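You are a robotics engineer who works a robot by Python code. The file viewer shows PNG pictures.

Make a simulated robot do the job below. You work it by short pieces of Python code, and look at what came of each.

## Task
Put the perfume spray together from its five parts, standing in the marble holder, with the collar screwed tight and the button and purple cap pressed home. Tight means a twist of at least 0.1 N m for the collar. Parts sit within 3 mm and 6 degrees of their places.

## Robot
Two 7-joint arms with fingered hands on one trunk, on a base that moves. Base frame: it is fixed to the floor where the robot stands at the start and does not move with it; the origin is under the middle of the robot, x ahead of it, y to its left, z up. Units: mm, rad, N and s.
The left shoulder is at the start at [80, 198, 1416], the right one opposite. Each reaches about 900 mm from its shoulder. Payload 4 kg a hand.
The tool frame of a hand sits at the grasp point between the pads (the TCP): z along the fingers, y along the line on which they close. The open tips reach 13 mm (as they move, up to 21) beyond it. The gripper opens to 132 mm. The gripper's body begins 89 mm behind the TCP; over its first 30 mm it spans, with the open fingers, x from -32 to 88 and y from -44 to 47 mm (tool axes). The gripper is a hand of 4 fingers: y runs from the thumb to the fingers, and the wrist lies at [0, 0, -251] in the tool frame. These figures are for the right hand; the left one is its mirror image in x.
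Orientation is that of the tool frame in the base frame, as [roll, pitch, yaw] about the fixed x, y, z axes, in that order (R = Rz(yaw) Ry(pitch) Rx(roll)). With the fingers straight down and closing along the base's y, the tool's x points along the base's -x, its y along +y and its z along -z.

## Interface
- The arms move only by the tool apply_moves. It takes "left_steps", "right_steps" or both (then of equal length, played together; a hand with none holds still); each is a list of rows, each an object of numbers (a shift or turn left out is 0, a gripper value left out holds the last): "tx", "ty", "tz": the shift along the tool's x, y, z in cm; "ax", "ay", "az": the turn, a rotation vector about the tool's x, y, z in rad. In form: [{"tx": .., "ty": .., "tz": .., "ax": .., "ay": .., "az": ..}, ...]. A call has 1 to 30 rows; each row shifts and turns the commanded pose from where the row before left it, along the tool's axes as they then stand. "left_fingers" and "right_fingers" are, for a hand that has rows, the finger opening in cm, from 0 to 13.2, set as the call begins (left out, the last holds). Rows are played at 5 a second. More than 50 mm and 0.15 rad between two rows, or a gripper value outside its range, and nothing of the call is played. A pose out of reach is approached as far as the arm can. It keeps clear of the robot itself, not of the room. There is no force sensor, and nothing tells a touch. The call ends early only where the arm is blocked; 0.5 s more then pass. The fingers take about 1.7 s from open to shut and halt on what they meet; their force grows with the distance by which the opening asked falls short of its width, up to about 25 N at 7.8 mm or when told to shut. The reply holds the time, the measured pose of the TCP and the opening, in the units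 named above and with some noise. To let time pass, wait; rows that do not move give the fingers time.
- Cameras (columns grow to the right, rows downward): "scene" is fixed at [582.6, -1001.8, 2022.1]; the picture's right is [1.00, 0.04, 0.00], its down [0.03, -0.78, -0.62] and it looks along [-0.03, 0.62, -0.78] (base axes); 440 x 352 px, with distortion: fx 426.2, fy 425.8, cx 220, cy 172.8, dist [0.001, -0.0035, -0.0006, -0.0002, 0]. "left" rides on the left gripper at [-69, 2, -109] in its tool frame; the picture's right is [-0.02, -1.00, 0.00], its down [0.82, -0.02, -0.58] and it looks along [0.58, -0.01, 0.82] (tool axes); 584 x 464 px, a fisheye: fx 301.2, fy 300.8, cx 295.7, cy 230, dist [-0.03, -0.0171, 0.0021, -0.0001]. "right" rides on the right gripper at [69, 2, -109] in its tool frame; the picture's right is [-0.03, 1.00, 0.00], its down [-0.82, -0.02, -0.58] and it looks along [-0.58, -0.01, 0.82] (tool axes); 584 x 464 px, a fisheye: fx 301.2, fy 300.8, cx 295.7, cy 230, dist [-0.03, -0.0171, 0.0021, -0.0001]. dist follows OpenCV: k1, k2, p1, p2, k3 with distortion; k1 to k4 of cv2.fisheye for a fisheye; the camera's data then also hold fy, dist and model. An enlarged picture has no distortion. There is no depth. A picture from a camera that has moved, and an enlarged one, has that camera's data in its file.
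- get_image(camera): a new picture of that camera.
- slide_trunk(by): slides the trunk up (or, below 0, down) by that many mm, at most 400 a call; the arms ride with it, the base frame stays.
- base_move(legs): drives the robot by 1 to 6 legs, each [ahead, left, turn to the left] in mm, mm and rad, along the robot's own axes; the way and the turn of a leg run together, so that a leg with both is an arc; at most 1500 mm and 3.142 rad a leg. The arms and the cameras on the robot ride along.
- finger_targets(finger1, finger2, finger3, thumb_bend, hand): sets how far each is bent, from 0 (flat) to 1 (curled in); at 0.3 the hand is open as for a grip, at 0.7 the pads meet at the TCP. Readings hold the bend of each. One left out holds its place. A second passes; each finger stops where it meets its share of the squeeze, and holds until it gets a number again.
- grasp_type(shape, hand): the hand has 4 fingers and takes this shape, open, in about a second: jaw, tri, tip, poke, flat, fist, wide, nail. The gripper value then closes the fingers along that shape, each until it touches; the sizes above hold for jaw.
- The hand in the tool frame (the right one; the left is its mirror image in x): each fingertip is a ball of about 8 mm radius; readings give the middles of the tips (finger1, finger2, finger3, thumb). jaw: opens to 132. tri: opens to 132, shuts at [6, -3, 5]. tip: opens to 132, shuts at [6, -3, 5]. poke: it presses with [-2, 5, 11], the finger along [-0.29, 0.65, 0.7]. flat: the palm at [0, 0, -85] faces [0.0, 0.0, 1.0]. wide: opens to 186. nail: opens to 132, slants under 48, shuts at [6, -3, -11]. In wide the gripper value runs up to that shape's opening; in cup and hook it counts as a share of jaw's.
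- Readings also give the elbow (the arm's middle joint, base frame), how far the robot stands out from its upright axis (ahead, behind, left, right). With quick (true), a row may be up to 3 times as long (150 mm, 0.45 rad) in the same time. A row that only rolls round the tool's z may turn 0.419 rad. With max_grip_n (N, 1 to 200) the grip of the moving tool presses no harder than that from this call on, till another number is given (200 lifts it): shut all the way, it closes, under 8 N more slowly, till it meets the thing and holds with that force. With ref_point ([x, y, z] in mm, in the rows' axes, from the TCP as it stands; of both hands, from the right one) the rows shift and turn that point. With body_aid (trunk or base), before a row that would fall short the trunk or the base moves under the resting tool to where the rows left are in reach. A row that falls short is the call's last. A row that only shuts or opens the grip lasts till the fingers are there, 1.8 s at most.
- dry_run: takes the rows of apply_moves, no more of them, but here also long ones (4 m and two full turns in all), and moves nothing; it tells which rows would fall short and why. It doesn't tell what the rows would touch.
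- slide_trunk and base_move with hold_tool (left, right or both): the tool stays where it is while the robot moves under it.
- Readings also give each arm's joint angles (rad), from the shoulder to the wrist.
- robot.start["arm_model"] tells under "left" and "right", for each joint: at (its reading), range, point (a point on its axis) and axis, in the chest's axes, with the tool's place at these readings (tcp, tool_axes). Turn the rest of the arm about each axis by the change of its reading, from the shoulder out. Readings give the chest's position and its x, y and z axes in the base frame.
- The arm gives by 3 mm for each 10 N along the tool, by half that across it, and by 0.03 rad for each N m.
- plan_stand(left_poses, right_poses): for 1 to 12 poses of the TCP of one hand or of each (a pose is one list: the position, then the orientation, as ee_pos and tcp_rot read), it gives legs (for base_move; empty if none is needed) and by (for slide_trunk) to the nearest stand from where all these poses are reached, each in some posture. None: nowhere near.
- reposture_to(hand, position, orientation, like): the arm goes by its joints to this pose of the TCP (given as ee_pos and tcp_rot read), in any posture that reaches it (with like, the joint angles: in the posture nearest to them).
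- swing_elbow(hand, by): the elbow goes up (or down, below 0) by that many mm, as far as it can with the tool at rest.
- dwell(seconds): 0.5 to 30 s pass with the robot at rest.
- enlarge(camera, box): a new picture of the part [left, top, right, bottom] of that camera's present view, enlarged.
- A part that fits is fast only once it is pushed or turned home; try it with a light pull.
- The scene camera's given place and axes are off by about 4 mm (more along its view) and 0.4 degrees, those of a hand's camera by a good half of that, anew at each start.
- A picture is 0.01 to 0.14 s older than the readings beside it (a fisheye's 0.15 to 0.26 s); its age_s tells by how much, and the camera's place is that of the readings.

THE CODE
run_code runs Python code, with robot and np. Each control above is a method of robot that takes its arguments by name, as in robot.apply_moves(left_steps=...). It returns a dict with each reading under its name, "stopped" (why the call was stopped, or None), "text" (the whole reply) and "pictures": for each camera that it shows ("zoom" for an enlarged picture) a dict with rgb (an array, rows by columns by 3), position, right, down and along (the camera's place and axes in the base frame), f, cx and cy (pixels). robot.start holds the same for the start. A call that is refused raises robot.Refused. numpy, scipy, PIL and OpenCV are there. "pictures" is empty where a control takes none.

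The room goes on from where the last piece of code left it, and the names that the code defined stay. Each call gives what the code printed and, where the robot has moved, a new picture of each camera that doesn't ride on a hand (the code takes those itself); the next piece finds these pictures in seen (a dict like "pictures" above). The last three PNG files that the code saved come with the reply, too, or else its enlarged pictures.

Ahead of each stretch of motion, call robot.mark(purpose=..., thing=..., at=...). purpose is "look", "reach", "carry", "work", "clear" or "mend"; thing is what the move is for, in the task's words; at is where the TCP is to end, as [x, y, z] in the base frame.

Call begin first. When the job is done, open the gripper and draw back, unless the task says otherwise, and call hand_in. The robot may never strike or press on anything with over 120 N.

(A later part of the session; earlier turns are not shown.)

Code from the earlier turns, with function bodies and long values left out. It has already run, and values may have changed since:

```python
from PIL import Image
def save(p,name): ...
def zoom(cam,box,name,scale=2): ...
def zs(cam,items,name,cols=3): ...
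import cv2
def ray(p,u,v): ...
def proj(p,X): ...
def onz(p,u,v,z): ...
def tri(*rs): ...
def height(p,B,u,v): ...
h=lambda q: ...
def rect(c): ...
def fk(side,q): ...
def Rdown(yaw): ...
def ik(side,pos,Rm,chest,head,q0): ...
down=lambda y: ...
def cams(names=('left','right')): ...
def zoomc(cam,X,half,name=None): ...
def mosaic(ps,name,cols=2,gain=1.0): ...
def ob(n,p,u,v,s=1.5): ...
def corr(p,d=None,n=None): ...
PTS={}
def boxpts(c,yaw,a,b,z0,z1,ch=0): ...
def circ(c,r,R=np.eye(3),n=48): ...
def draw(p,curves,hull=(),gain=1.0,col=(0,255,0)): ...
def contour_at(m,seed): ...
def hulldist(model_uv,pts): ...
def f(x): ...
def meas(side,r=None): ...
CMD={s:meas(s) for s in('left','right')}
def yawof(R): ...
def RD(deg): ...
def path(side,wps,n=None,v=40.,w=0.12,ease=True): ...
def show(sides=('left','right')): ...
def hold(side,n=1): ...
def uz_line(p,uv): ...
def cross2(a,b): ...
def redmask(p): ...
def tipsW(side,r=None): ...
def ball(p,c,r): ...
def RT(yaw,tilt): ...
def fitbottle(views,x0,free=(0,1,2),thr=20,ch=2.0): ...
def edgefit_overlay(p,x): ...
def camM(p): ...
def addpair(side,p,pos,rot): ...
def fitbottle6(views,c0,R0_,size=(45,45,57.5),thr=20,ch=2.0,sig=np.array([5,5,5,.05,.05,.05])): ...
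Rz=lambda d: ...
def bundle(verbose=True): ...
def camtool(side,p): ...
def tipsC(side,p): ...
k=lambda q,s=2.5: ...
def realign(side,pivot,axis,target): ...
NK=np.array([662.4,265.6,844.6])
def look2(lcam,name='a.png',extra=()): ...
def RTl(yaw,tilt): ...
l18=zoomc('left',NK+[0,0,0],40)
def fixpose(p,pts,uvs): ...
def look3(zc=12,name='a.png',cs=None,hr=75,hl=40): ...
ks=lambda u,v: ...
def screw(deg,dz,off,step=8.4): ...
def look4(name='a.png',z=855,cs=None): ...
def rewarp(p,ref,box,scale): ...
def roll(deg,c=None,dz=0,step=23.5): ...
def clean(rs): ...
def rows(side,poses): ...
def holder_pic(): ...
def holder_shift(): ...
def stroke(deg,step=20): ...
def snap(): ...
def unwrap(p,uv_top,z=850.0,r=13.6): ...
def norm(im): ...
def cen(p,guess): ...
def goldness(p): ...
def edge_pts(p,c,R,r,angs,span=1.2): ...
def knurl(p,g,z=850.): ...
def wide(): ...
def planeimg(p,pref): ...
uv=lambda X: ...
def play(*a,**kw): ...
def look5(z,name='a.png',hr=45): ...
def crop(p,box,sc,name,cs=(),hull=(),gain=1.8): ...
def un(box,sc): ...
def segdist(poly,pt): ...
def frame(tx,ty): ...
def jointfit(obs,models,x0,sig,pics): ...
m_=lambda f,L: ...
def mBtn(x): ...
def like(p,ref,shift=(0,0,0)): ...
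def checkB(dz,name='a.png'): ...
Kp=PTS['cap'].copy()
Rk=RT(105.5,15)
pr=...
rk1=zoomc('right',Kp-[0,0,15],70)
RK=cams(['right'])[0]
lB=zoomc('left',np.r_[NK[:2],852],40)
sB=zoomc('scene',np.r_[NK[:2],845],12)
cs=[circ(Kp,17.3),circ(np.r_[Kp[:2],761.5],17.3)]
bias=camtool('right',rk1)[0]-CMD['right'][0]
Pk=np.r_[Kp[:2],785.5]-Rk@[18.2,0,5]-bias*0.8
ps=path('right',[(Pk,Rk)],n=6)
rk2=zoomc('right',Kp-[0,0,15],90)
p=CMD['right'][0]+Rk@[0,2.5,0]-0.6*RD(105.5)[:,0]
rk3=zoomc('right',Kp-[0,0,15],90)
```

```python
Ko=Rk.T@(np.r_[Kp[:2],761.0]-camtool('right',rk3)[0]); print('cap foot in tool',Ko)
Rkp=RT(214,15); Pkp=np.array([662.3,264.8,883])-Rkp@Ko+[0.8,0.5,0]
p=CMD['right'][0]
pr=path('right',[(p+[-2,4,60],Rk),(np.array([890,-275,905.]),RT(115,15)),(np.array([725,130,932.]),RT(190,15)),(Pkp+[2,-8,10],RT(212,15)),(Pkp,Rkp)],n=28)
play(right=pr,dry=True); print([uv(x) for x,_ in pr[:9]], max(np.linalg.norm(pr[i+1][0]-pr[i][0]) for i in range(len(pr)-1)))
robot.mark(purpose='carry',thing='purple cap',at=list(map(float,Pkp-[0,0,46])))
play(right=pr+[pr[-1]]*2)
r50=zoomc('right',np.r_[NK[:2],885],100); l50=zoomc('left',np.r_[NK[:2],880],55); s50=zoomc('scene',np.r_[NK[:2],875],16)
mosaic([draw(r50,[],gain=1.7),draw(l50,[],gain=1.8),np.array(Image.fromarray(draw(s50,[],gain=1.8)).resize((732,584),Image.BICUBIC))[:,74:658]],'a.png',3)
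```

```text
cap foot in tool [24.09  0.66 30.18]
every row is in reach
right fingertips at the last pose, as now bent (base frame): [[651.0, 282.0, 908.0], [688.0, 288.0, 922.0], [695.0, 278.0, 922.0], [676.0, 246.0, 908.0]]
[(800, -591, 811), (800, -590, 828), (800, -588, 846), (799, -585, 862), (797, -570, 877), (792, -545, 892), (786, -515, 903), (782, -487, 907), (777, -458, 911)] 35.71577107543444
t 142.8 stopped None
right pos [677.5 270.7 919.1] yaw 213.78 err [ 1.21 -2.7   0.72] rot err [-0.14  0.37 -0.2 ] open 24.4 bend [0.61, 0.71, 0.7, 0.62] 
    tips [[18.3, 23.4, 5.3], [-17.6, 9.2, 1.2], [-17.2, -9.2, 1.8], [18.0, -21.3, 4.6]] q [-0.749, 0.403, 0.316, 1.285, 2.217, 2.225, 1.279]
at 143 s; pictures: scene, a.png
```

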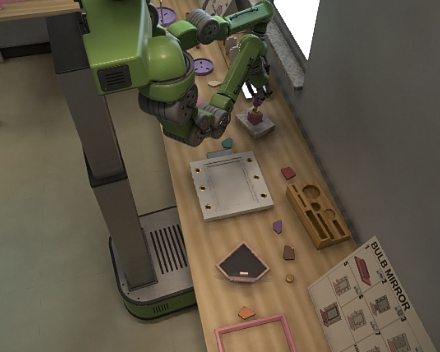

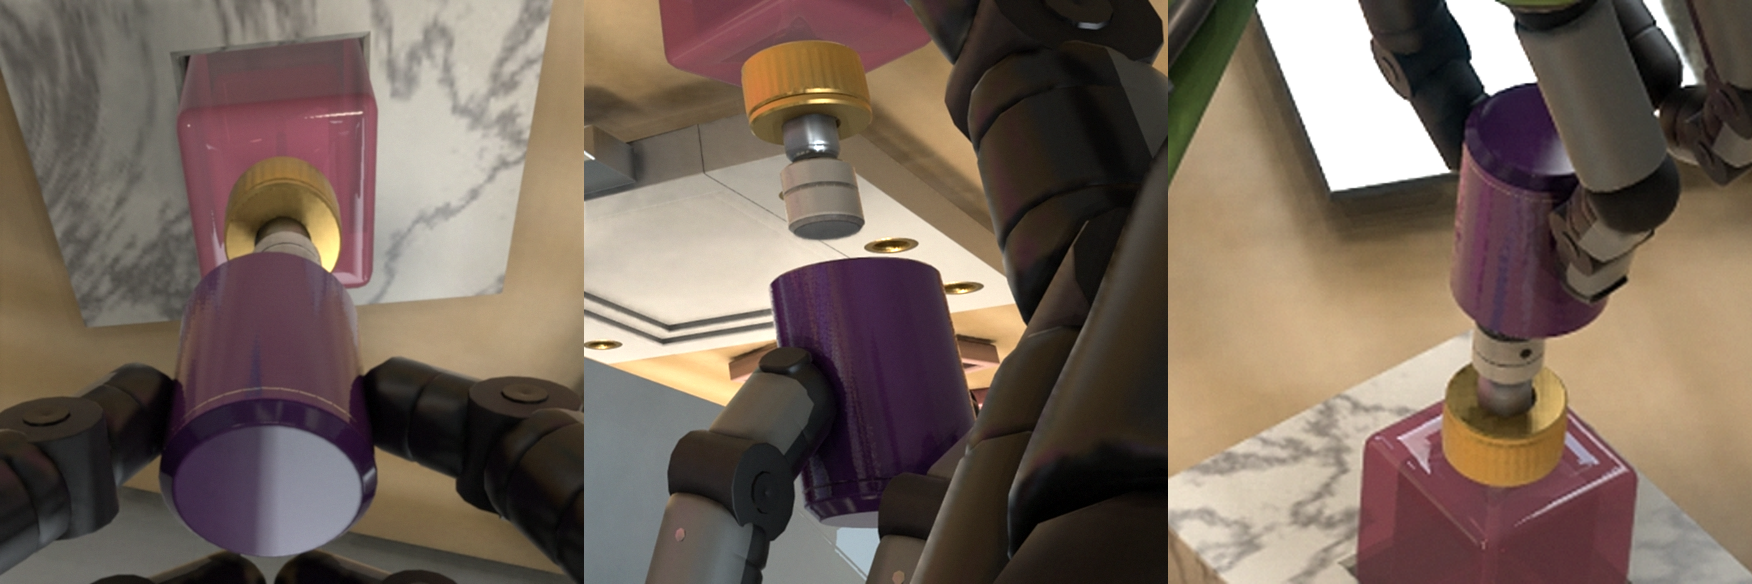

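```python
br=(140,140,400,570); bl=(140,20,410,540); bs=(195,40,335,305)
crop(r50,br,2.5,'a.png',gain=1.7); crop(l50,bl,2,'b.png',gain=2); crop(s50,bs,4,'c.png',gain=2);
```

```text
at 143 s; pictures: a.png, b.png, c.png
```

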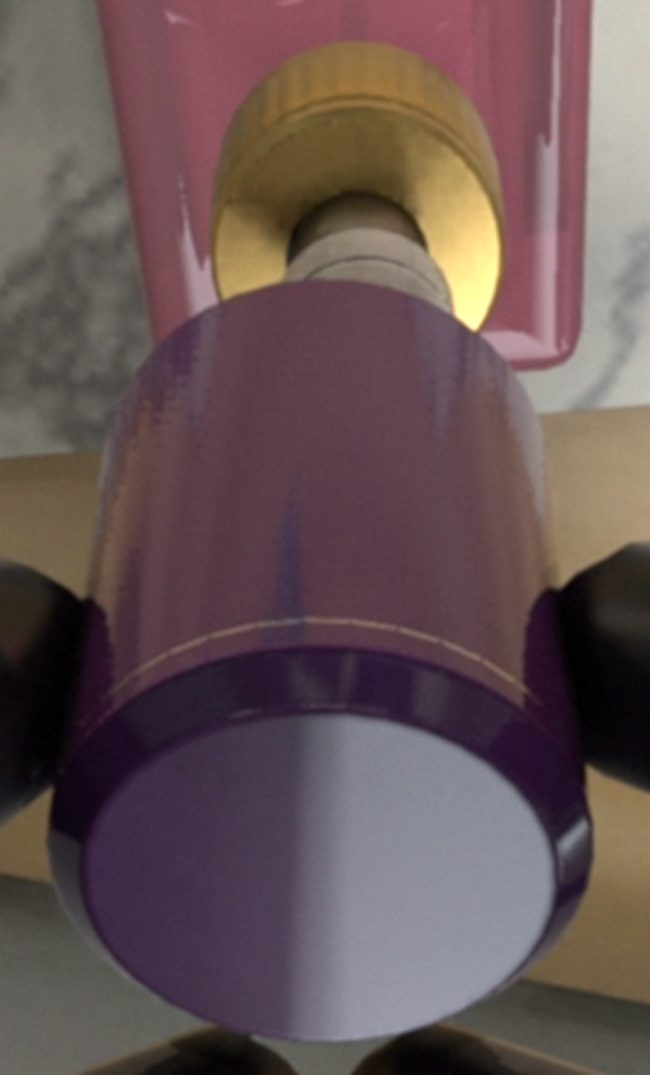

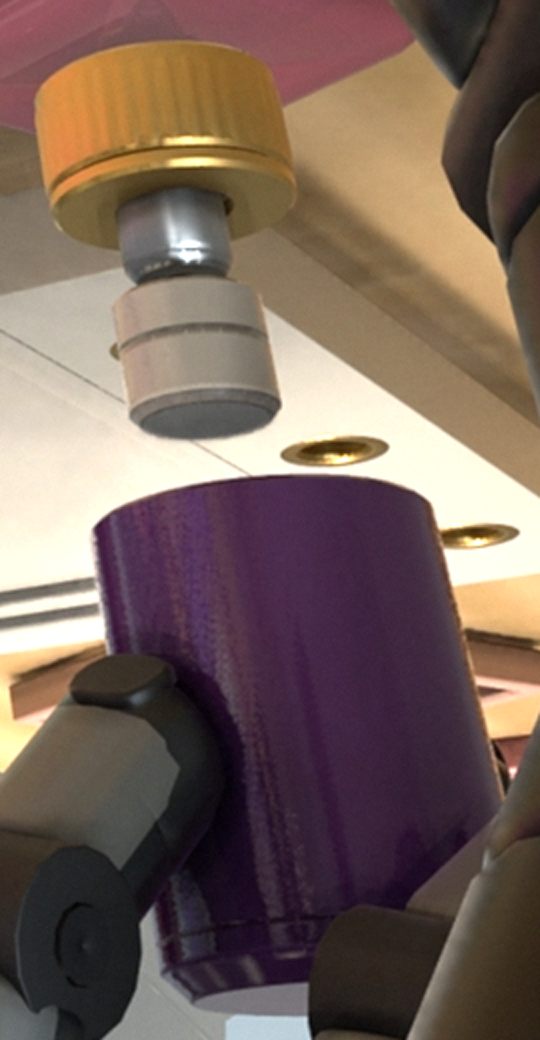

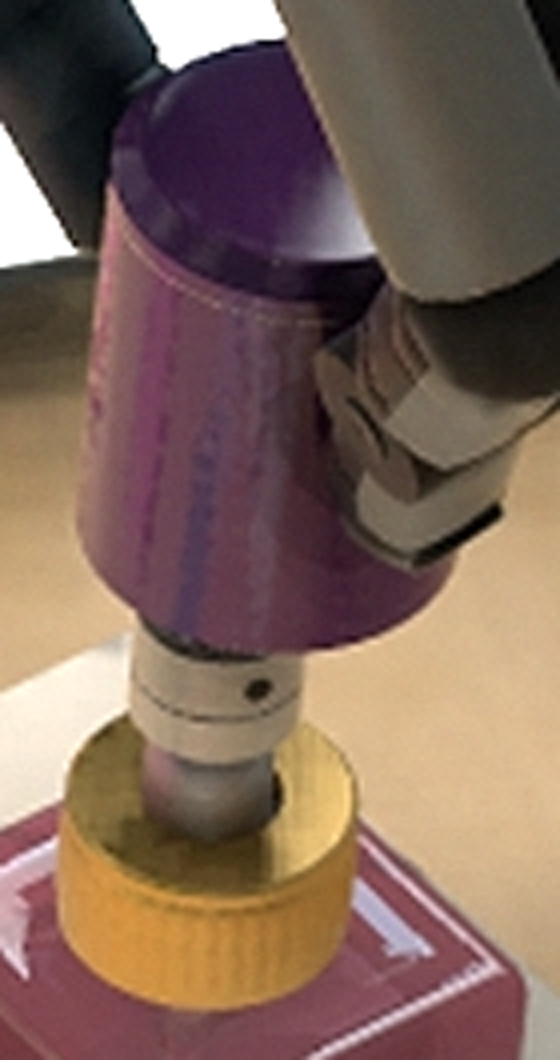

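```python
def mCap(x):
    C_=x[:3]; Kc=x[3:6]; R=frame(x[6],x[7]); a=R[:,2]; r,H,hc,rt,cr,chh=x[8:14]
    M={'collar':np.vstack([circ(C_,cr-.7),circ(C_-[0,0,.6],cr-.1),circ(C_-[0,0,chh-.4],cr),circ(C_-[0,0,chh],cr-.2)]),'k0':circ(Kc,r,R),'kc':circ(Kc+hc*a,r,R),'kt':circ(Kc+H*a,rt,R)}
    M['cap']=np.vstack([M['k0'],M['kc'],M['kt']]); return M
ur,ul,us=un(br,2.5),un(bl,2),un(bs,4)
obs=[(r50,'hull','collar',m_(ur,[(358,41),(270,73),(450,78),(211,230),(506,240),(480,328),(222,298)]),1),
(r50,'circ','k0',m_(ur,[(325,280),(222,302),(440,308),(150,352),(510,370)]),1),(r50,'circ','kc',m_(ur,[(325,647),(150,690),(490,688),(47,850),(594,850)]),1),(r50,'circ','kt',m_(ur,[(325,713),(82,875),(557,880),(320,1041),(150,990),(490,990)]),1),(r50,'hull','cap',m_(ur,[(98,500),(549,500)]),2),
(l50,'hull','collar',m_(ul,[(175,41),(90,57),(245,53),(35,110),(46,190),(277,90),(297,180),(100,245),(250,234)]),.7),
(l50,'circ','k0',m_(ul,[(300,475),(180,487),(400,487),(110,513)]),.7),(l50,'hull','cap',m_(ul,[(92,540),(106,640),(436,510),(470,660),(495,770),(160,965),(260,1016)]),.7),(l50,'circ','kt',m_(ul,[(260,986)]),1),
(s50,'hull','collar',m_(us,[(57,880),(359,820),(354,910),(205,1010),(100,972),(310,975),(90,745),(325,745)]),.5),
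(s50,'hull','cap',m_(us,[(77,515),(87,400),(108,190),(135,100),(260,41),(120,600),(330,648),(410,615),(448,570)]),.5),(s50,'circ','kt',m_(us,[(300,262),(148,150)]),.7)]
xk,Cv=jointfit(obs,mCap,np.r_[662.6,264.7,850.4,664,263,883,0,0,17.3,43.5,41,14.8,13.6,14.2],np.r_[3,3,3,4,4,4,.1,.1,.3,2,2,.5,.2,.5],[r50,l50])
print(xk,'tilt',np.degrees(xk[6:8])); D=np.zeros((3,len(xk)));D[:,:3]=np.eye(3);D[:,3:6]=-np.eye(3); print('collar - cap',D@xk,np.sqrt(np.diag(D@Cv@D.T)),np.degrees(np.sqrt(np.diag(Cv)[6:8])))
M=mCap(xk); a_=[crop(p,b,s_,None,[M[n] for n in ('k0','kt')],[M[n] for n in('collar','cap')]) for p,b,s_ in ((r50,br,1.8),(l50,bl,1.5),(s50,bs,2.9))]; mosaic(a_,'a.png',3)
```

```text
rms 1.0 max 3.1 cam shifts [ 0.19  0.91 -0.01 -0.28 -2.45 -0.83]
[661.36 265.74 849.85 663.95 263.71 884.68   0.01  -0.    17.22  44.01  41.53  14.64  13.57  14.04] tilt [ 0.72 -0.18]
collar - cap [ -2.59   2.02 -34.84] [0.11 0.19 0.22] [0.2  0.25]
at 143 s; pictures: a.png
```

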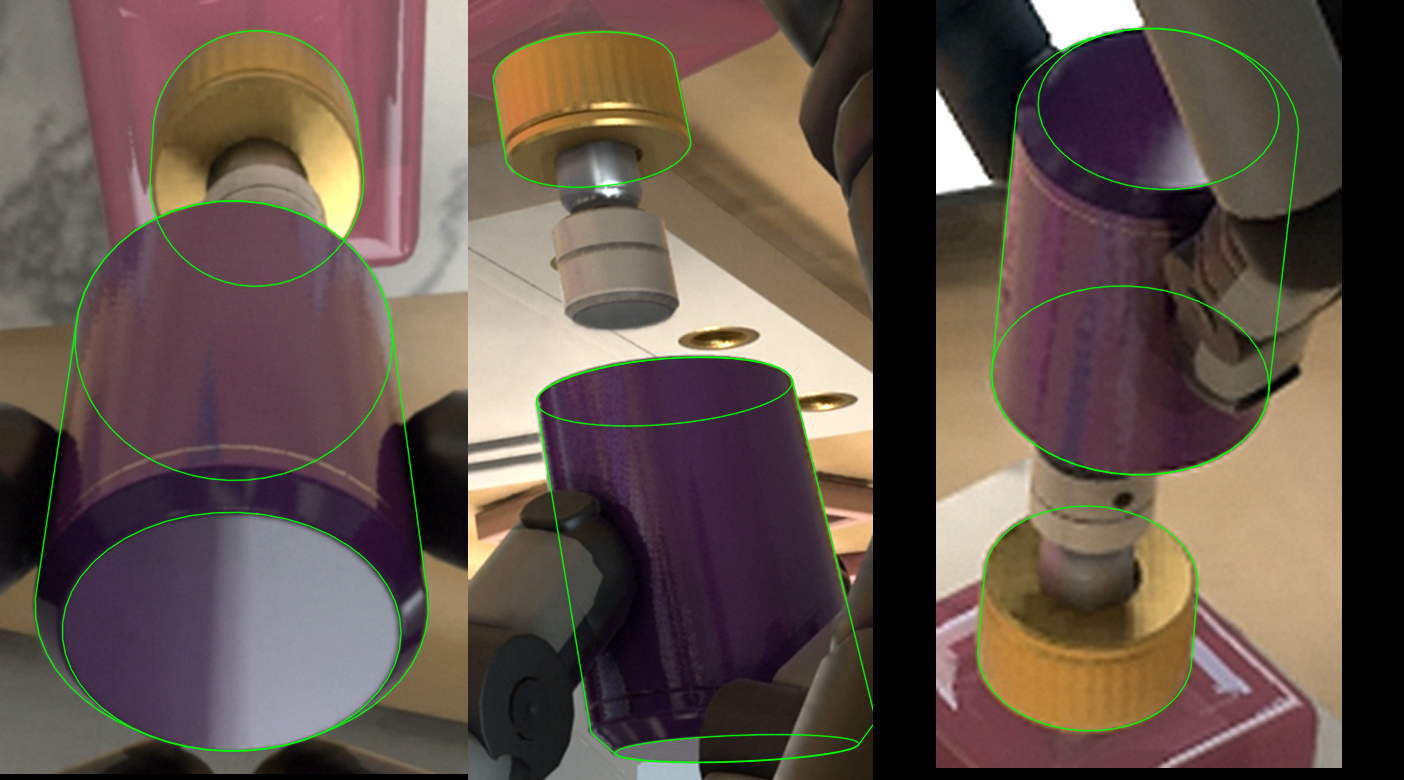

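```python
def checkK(dz,name='a.png'):
    x=xk.copy(); x[3:6]=xk[:3]+[0,0,dz]; x[6:8]=0; M=mCap(x)
    r=like(zoomc('right',np.r_[NK[:2],xk[2]+dz+10],100),r50,x[3:6]-xk[3:6]); l=like(zoomc('left',np.r_[NK[:2],850],45),l50); s=zoomc('scene',np.r_[NK[:2],850],14)
    sq=np.array([PTS[n] for n in ('pA','pB','pC','pD','pA')])
    a_=[crop(p,b,s_,None,[M['k0'],sq],[M[n] for n in('collar','cap')],gain=1.9) for p,b,s_ in ((r,(120,30,460,540),1.45),(l,(110,100,440,500),1.85),(s,(180,30,340,290),2.85))]
    Image.fromarray(np.hstack([np.pad(a,((0,760-a.shape[0]),(0,0),(0,0))) for a in a_])).save(name); return r,l,s
a=frame(xk[6],xk[7])[:,2]
p1,R1_=realign('right',xk[3:6],a,np.r_[xk[:2],xk[5]-8]); p2=p1-[0,0,23.8]
play(right=[((CMD['right'][0]+p1)/2+[0,0,1.5],R1_),(p1,R1_),(p1-[0,0,9],R1_),(p1-[0,0,17],R1_),(p1-[0,0,22],R1_)]+[(p2,R1_)]*3)
r51,l51,s51=checkK(3.0)
```

```text
t 144.9 stopped None
right pos [674.6 274.3 885.2] yaw 214.01 err [ 1.32 -1.23 -1.51] rot err [-0.09 -0.03 -0.16] open 25.1 bend [0.61, 0.71, 0.71, 0.62] 
    tips [[18.3, 23.4, 5.3], [-17.6, 9.2, 1.2], [-18.6, -9.1, 1.0], [18.0, -21.3, 4.6]] q [-0.764, 0.407, 0.248, 1.265, 2.281, 2.087, 1.384]
at 145 s; pictures: scene, a.png
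```

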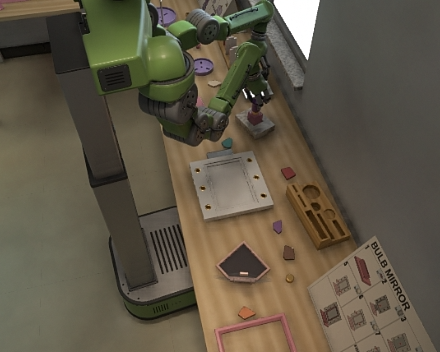

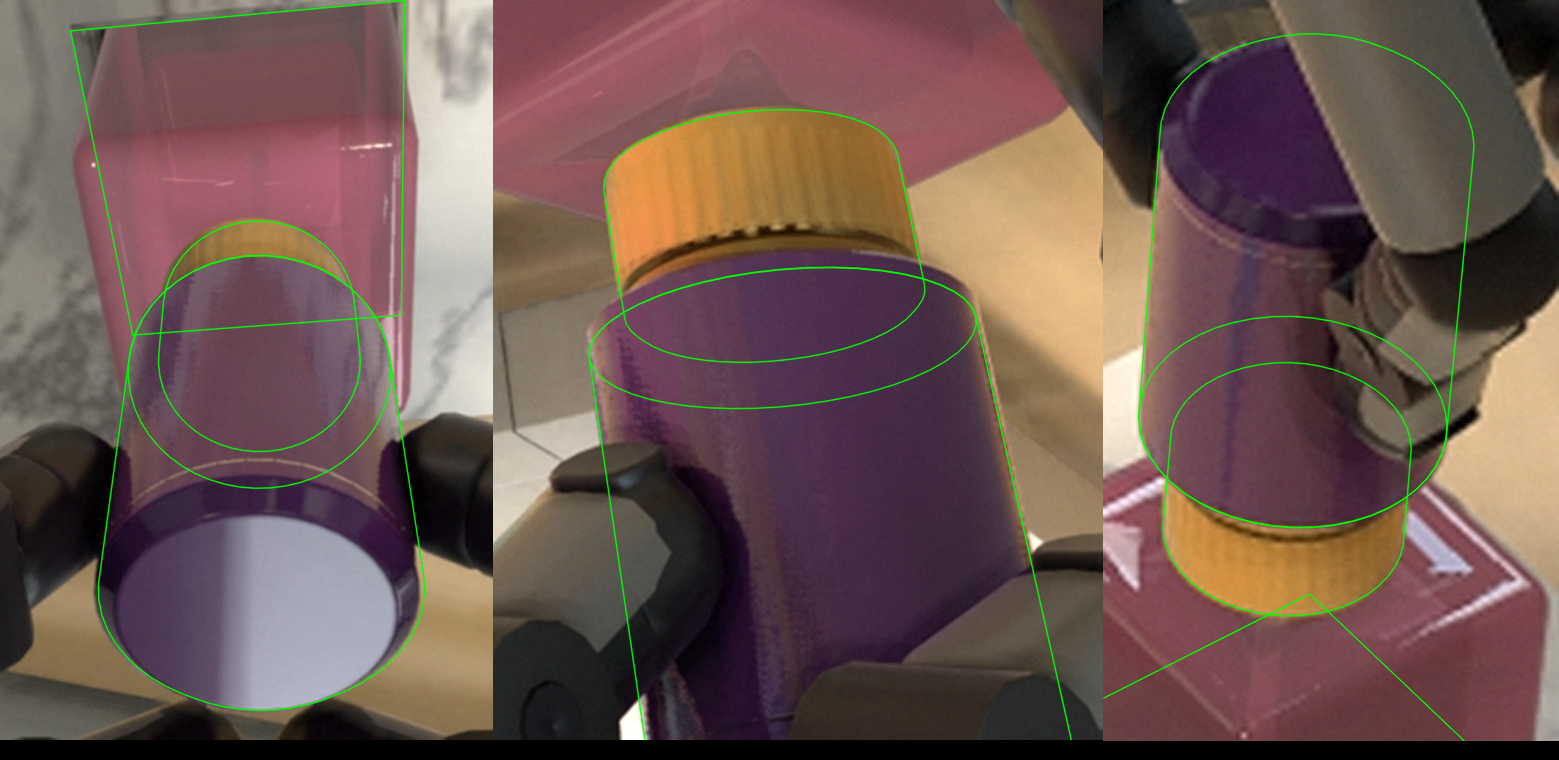

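```python
robot.mark(purpose='work',thing='purple cap',at=list(map(float,CMD['right'][0]-[0,0,18])))
p=CMD['right'][0]+[-0.2,-0.5,0]
play(right=[(p-[0,0,d],R1_) for d in (1,3,6,9,12,14.5,16,16,16)])
r52,l52,s52=checkK(-14.1)
```

```text
t 146.8 stopped None
right pos [673.5 272.6 869.7] yaw 214.01 err [ 0.42 -2.43 -1.01] rot err [-0.09 -0.03 -0.16] open 24.3 bend [0.61, 0.7, 0.7, 0.62] 
    tips [[18.3, 23.4, 5.3], [-17.7, 9.3, 2.2], [-17.9, -10.1, 2.7], [18.0, -21.3, 4.6]] q [-0.764, 0.403, 0.222, 1.257, 2.313, 2.032, 1.421]
at 147 s; pictures: scene, a.png
```

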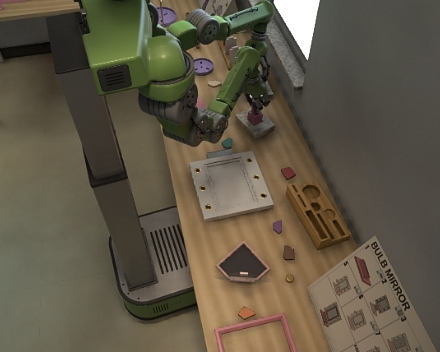

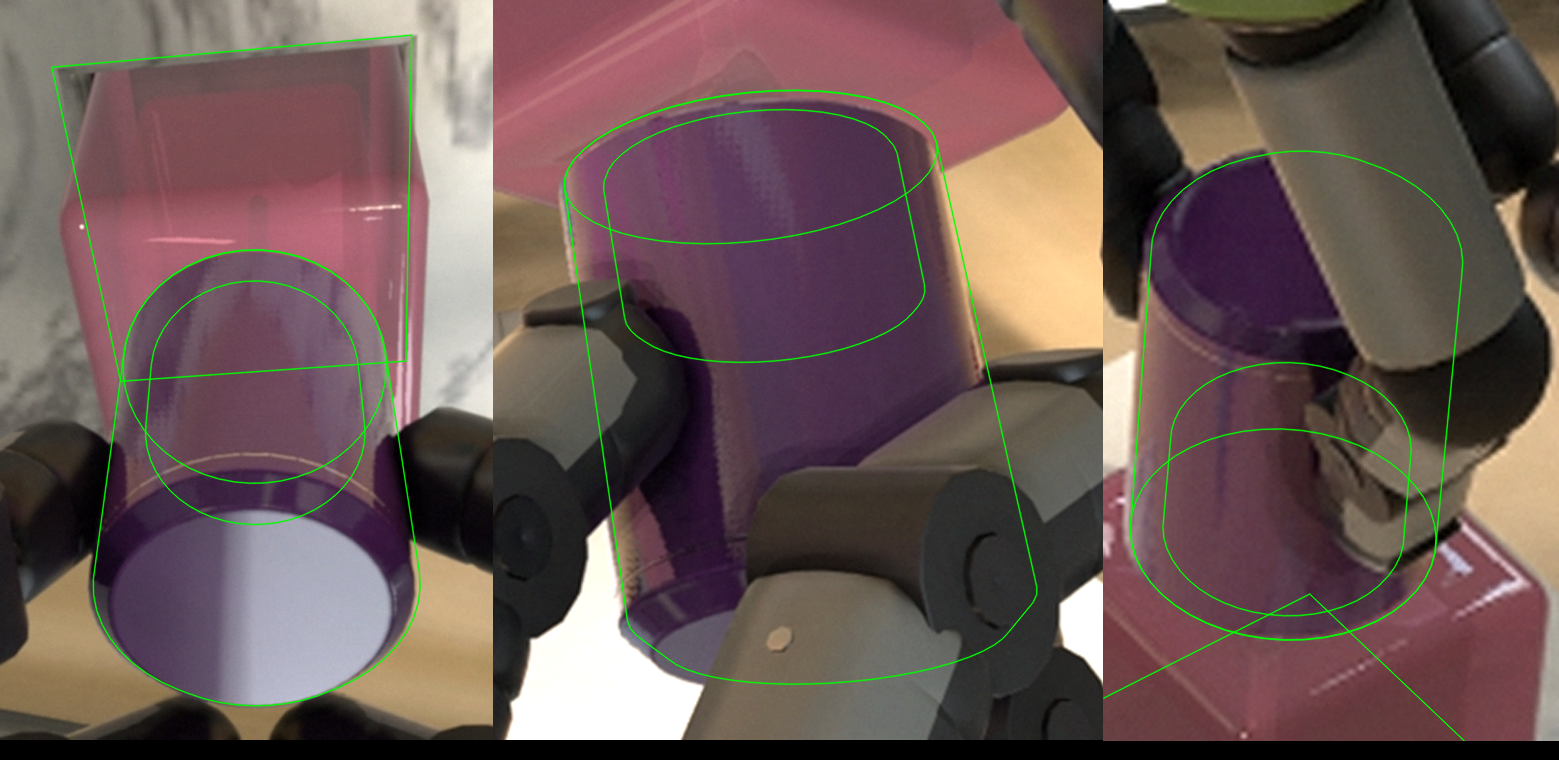

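```python
p=CMD['right'][0]+[0.2,0,0]
play(right=[(p-[0,0,d],R1_) for d in (1.7,3.4,5,6.5,6.5,6.5)],max_grip_n=25)
r53,l53,s53=checkK(-16.0)
```

```text
t 148.1 stopped None
right pos [674.  274.2 868.7] yaw 214.01 err [ 0.72 -0.83  4.49] rot err [-0.09 -0.03 -0.16] open 24.7 bend [0.61, 0.7, 0.7, 0.62] 
    tips [[18.3, 23.4, 5.3], [-17.7, 9.3, 2.2], [-17.9, -10.1, 2.7], [18.0, -21.3, 4.6]] q [-0.764, 0.408, 0.216, 1.25, 2.32, 2.019, 1.428]
at 148 s; pictures: scene, a.png
```

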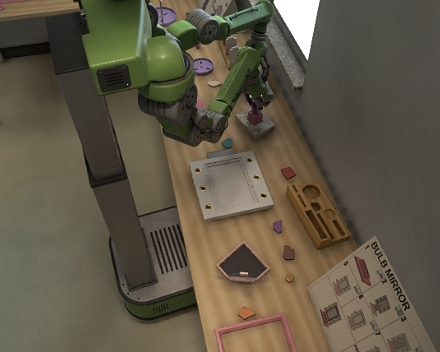

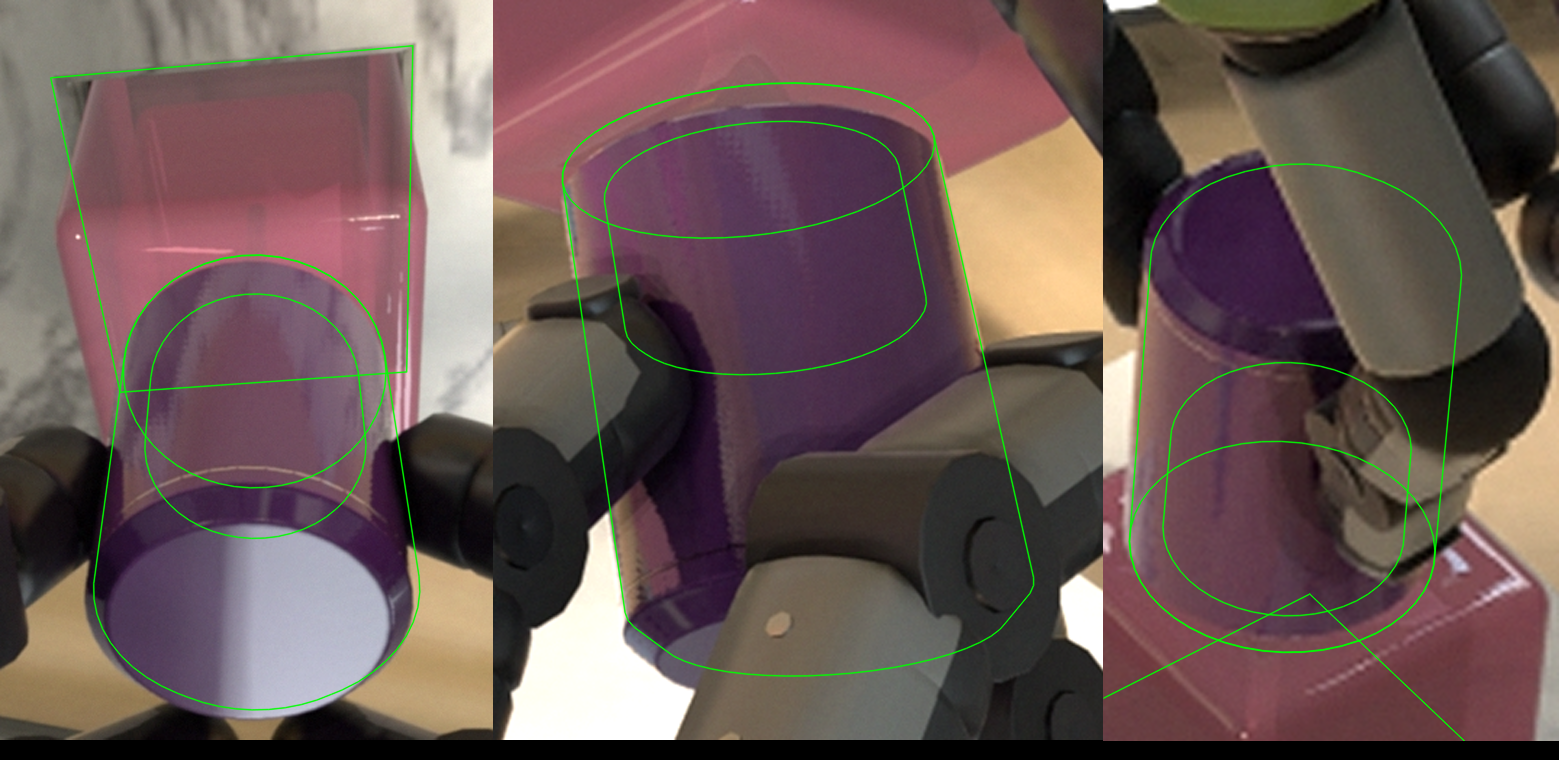

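```python
p=CMD['right'][0].copy(); print(p)
play(right=[(np.r_[p[:2],z],R1_) for z in (868,872,874.2,874.2,874.2)])
r54,l54,s54=checkK(-13.5)
```

```text
[673.28 275.03 864.21]
t 149.2 stopped None
right pos [674.3 273.7 873.5] yaw 214.01 err [ 1.02 -1.33 -0.7 ] rot err [-0.13 -0.06 -0.18] open 24.6 bend [0.61, 0.7, 0.7, 0.62] 
    tips [[18.3, 23.4, 5.3], [-17.7, 9.3, 2.2], [-17.9, -10.1, 2.7], [18.0, -21.3, 4.6]] q [-0.764, 0.407, 0.227, 1.255, 2.307, 2.042, 1.414]
at 149 s; pictures: scene, a.png
```

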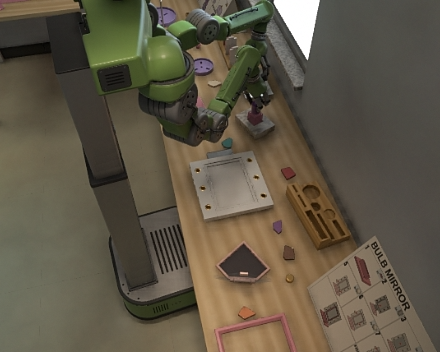

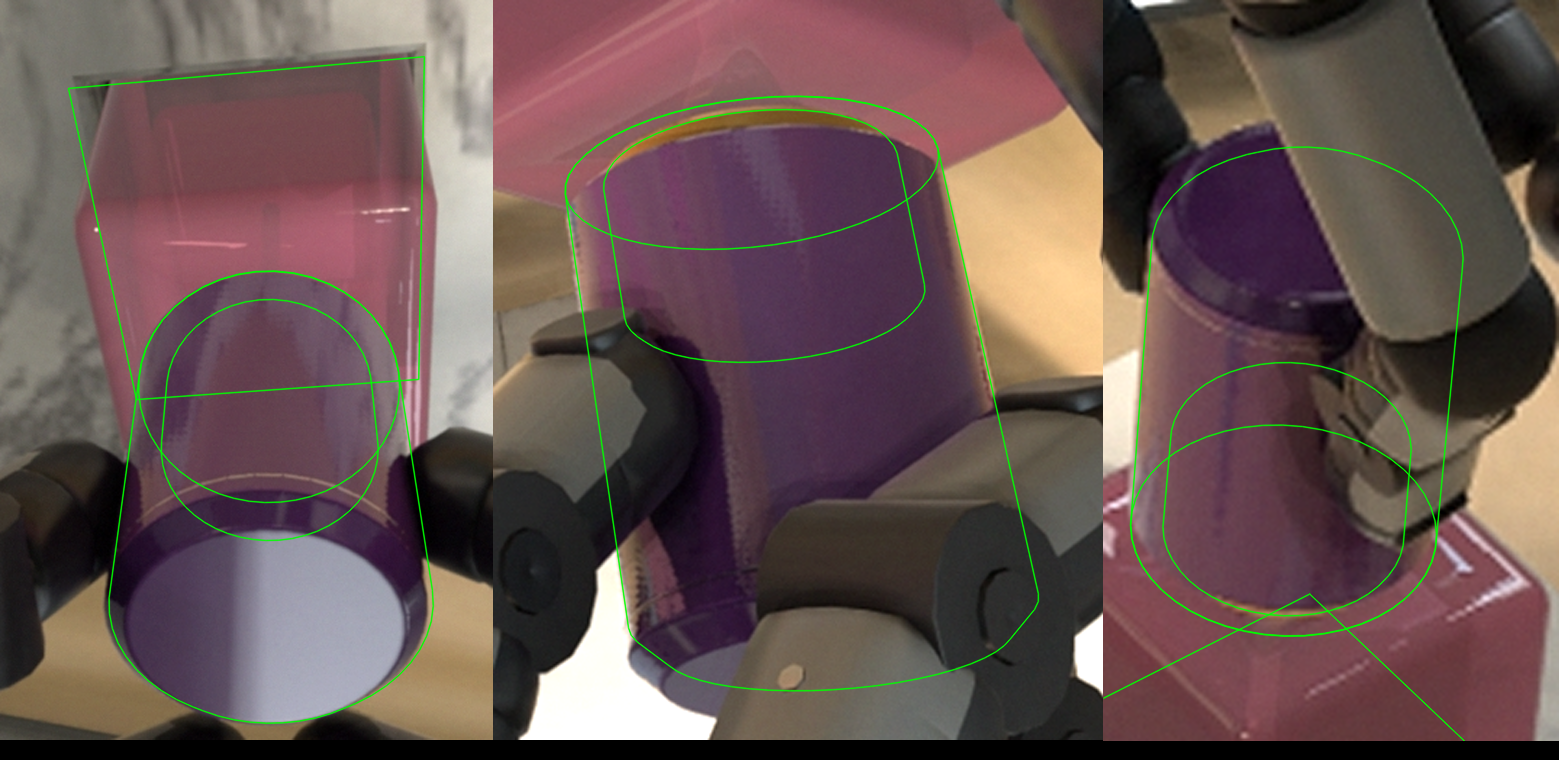

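```python
p=CMD['right'][0].copy(); xh=-RD(214)[:,0]
ps=[(np.r_[p[:2],z]+xh*max(0,871-z)*0.08,R1_) for z in (871.5,868.5,865.5,862.5,860,860,860)]
play(right=ps,max_grip_n=200)
r55,l55,s55=checkK(-13.5)
```

```text
t 151.1 stopped None
right pos [675.3 274.4 865.8] yaw 214.01 err [ 1.3  -1.12  5.8 ] rot err [ 0.    0.03 -0.13] open 24.9 bend [0.62, 0.72, 0.72, 0.61] 
    tips [[18.3, 21.8, 3.9], [-19.0, 6.0, 0.0], [-18.0, -6.3, 0.0], [18.0, -21.3, 4.6]] q [-0.759, 0.415, 0.208, 1.237, 2.334, 2.002, 1.436]
at 151 s; pictures: scene, a.png
```

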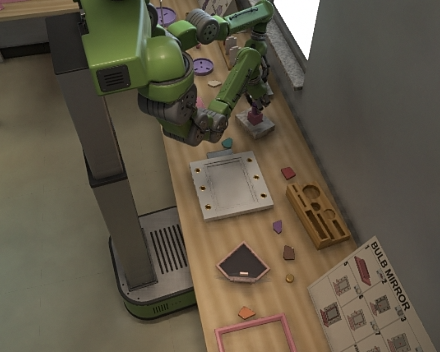

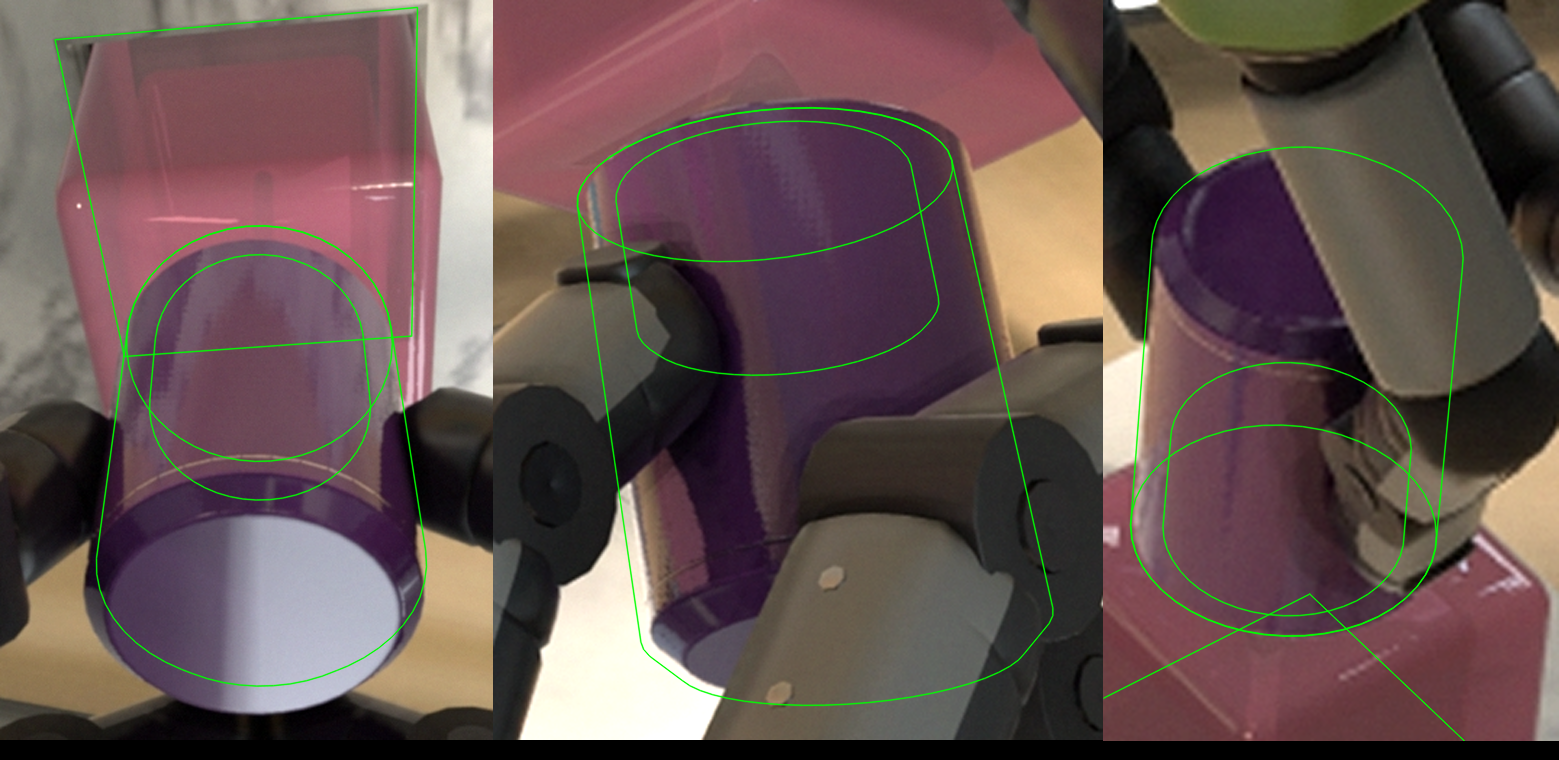

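```python
p=CMD['right'][0].copy(); p[:2]=[673.3,275.0]
KC=np.array([661.6,265.8]); Rv=RD(214); Pv=np.r_[KC,899]-Rv@[18.2,0,0]+[-0.9,1.0,0]
ps=[(np.r_[p[:2],865.5],R1_),(np.r_[p[:2],867],R1_),(np.r_[p[:2],867],R1_)]
play(right=ps,rf=46,quiet=True)
ps=path('right',[(Pv,Rv)],n=5); play(right=ps,quiet=True)
l56=zoomc('left',np.r_[NK[:2],850],45); s56=zoomc('scene',np.r_[NK[:2],850],14); r56=zoomc('right',np.r_[NK[:2],875],80)
mosaic([draw(r56,[],gain=1.6),draw(l56,[],gain=1.8),np.array(Image.fromarray(draw(s56,[],gain=1.8)).resize((732,584),Image.BICUBIC))[:,74:658]],'b.png',3)
play(right=hold('right',4),rf=0)
r57=zoomc('right',np.r_[NK[:2],880],80); l57=zoomc('left',np.r_[NK[:2],870],50); s57=zoomc('scene',np.r_[NK[:2],870],14); print(tipsC('right',r57)[[0,3]].mean(0))
mosaic([draw(r57,[circ(np.r_[KC,880.4],14.6)],gain=1.6),draw(l57,[],gain=1.8),np.array(Image.fromarray(draw(s57,[circ(np.r_[KC,880.4],14.6)],gain=1.8)).resize((732,584),Image.BICUBIC))[:,74:658]],'a.png',3)
```

```text
t 156.0 stopped None
right pos [674.2 276.3 898.7] yaw 213.84 err [-1.59 -0.68 -0.3 ] rot err [-0.26  0.45 -0.16] open 0.0 bend [0.71, 0.71, 0.71, 0.7] 
    tips [[18.4, 4.6, 4.2], [-18.1, 5.3, 4.2], [-18.2, -5.3, 4.6], [17.6, -4.0, 4.8]] q [-0.695, 0.644, 0.223, 0.962, 2.292, 2.32, 1.208]
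[658.37 266.5  894.05]
at 156 s; pictures: scene, b.png, a.png
```

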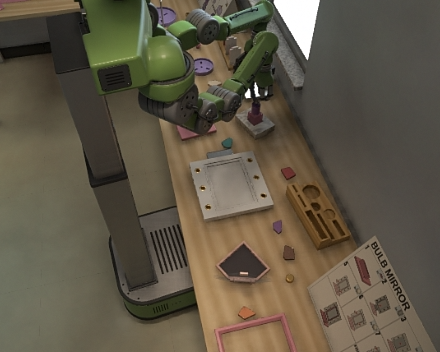

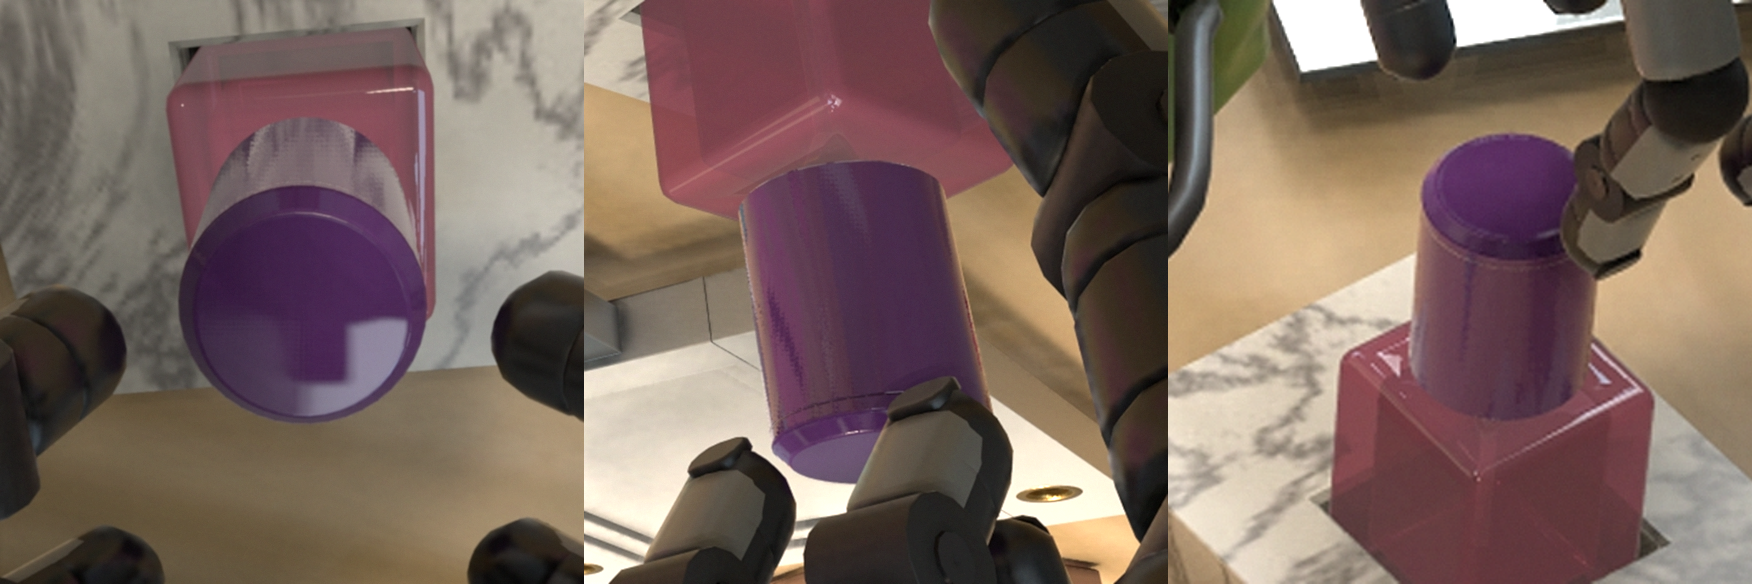

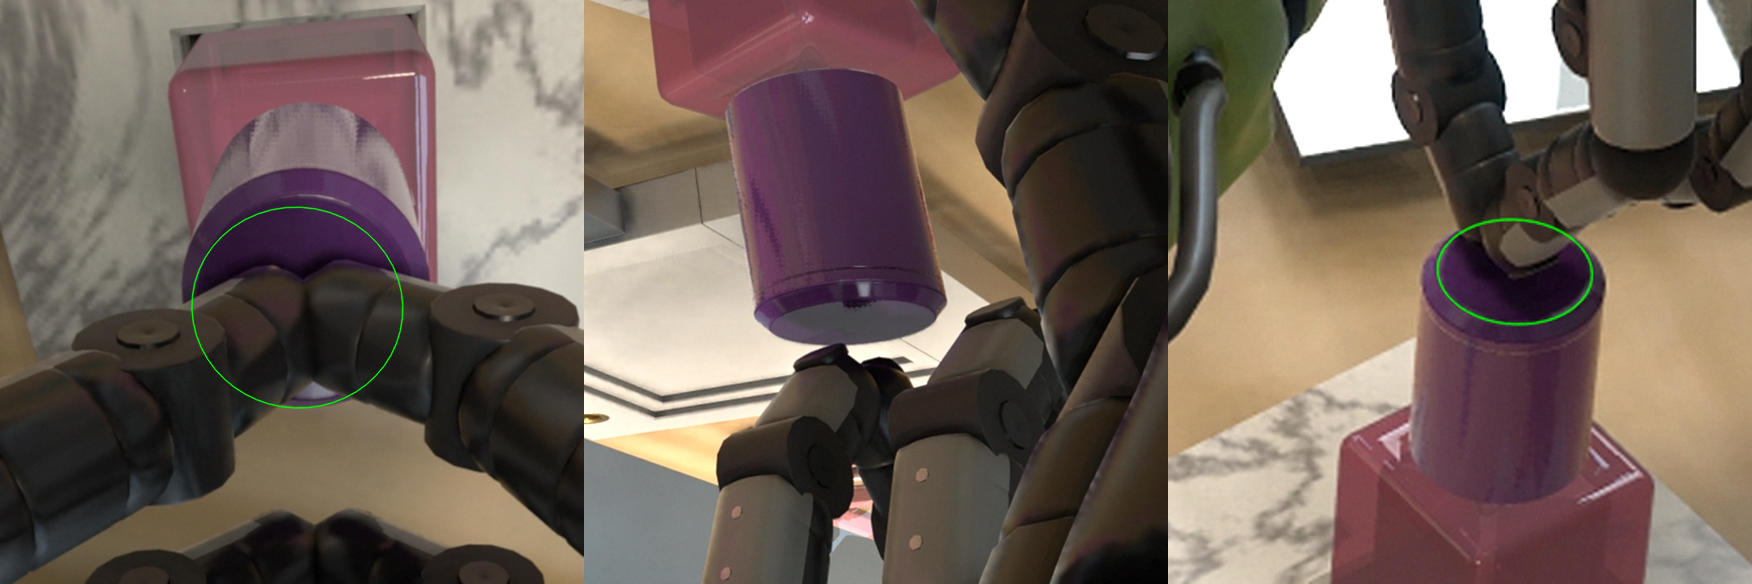

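```python
p=CMD['right'][0]+[0.8,-0.6,0]
play(right=[(np.r_[p[:2],z],Rv) for z in (895,891.5,888,885,882,880,880,880)])
def checkK2(name='a.png'):
    x=xk.copy(); x[3:6]=xk[:3]+[0.3,0,-13.5]; x[6:8]=0; M=mCap(x)
    r=zoomc('right',np.r_[NK[:2],870],80); l=like(zoomc('left',np.r_[NK[:2],858],50),l50); s=zoomc('scene',np.r_[NK[:2],858],14)
    a_=[crop(p,b,s_,None,[],hl,gain=1.9) for p,b,s_,hl in ((r,(100,0,480,560),1.33,[]),(l,(110,50,440,540),1.52,[M['cap']]),(s,(170,30,340,300),2.8,[M['cap']]))]
    Image.fromarray(np.hstack([np.pad(a,((0,760-a.shape[0]),(0,0),(0,0))) for a in a_])).save(name); return r,l,s
r58,l58,s58=checkK2()
```

```text
t 157.7 stopped None
right pos [676.3 277.8 892.7] yaw 213.84 err [-0.29  1.42 12.7 ] rot err [-0.13  0.88 -0.16] open 0.0 bend [0.72, 0.71, 0.71, 0.71] 
    tips [[17.9, 4.3, 3.4], [-18.1, 5.3, 4.2], [-18.2, -5.3, 4.6], [17.4, -5.4, 3.4]] q [-0.688, 0.675, 0.187, 0.932, 2.337, 2.265, 1.239]
at 158 s; pictures: scene, a.png
```

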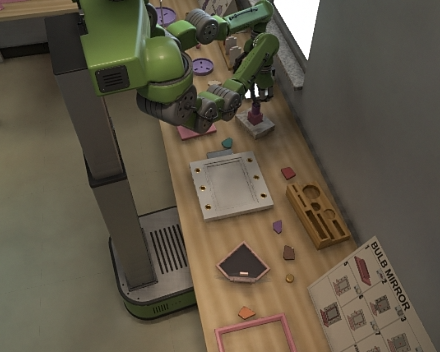

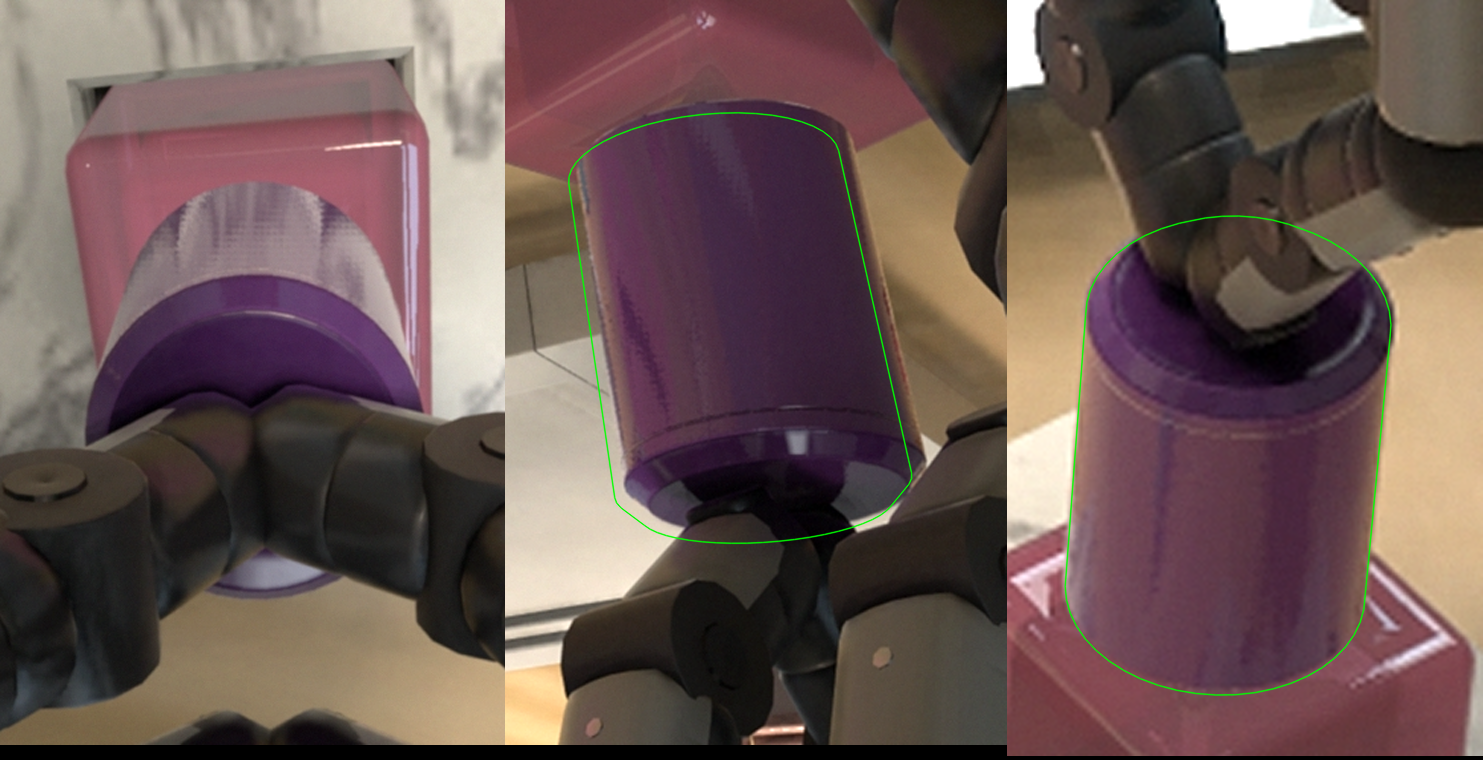

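```python
box=(60,20,440,560)
ims=[np.clip(rewarp(p_,l56,box,1.5).astype(float)*2.0,0,255).astype(np.uint8) for p_ in (l18,lB,l56)]
for im in ims:
    for y in range(0,im.shape[0],50): cv2.line(im,(0,y),(12,y),(0,255,0),1)
Image.fromarray(np.hstack(ims)).save('a.png')
print(l56['f'],np.linalg.norm(l56['position']-[662,265,850]))
box=(150,60,330,300)
ims=[np.clip(rewarp(p_,s56,box,3.2).astype(float)*2.0,0,255).astype(np.uint8) for p_ in (sB,s56,s58)]
Image.fromarray(np.hstack(ims)).save('b.png')
```

```text
1602.7 300.1984177173491
at 158 s; pictures: a.png, b.png
```

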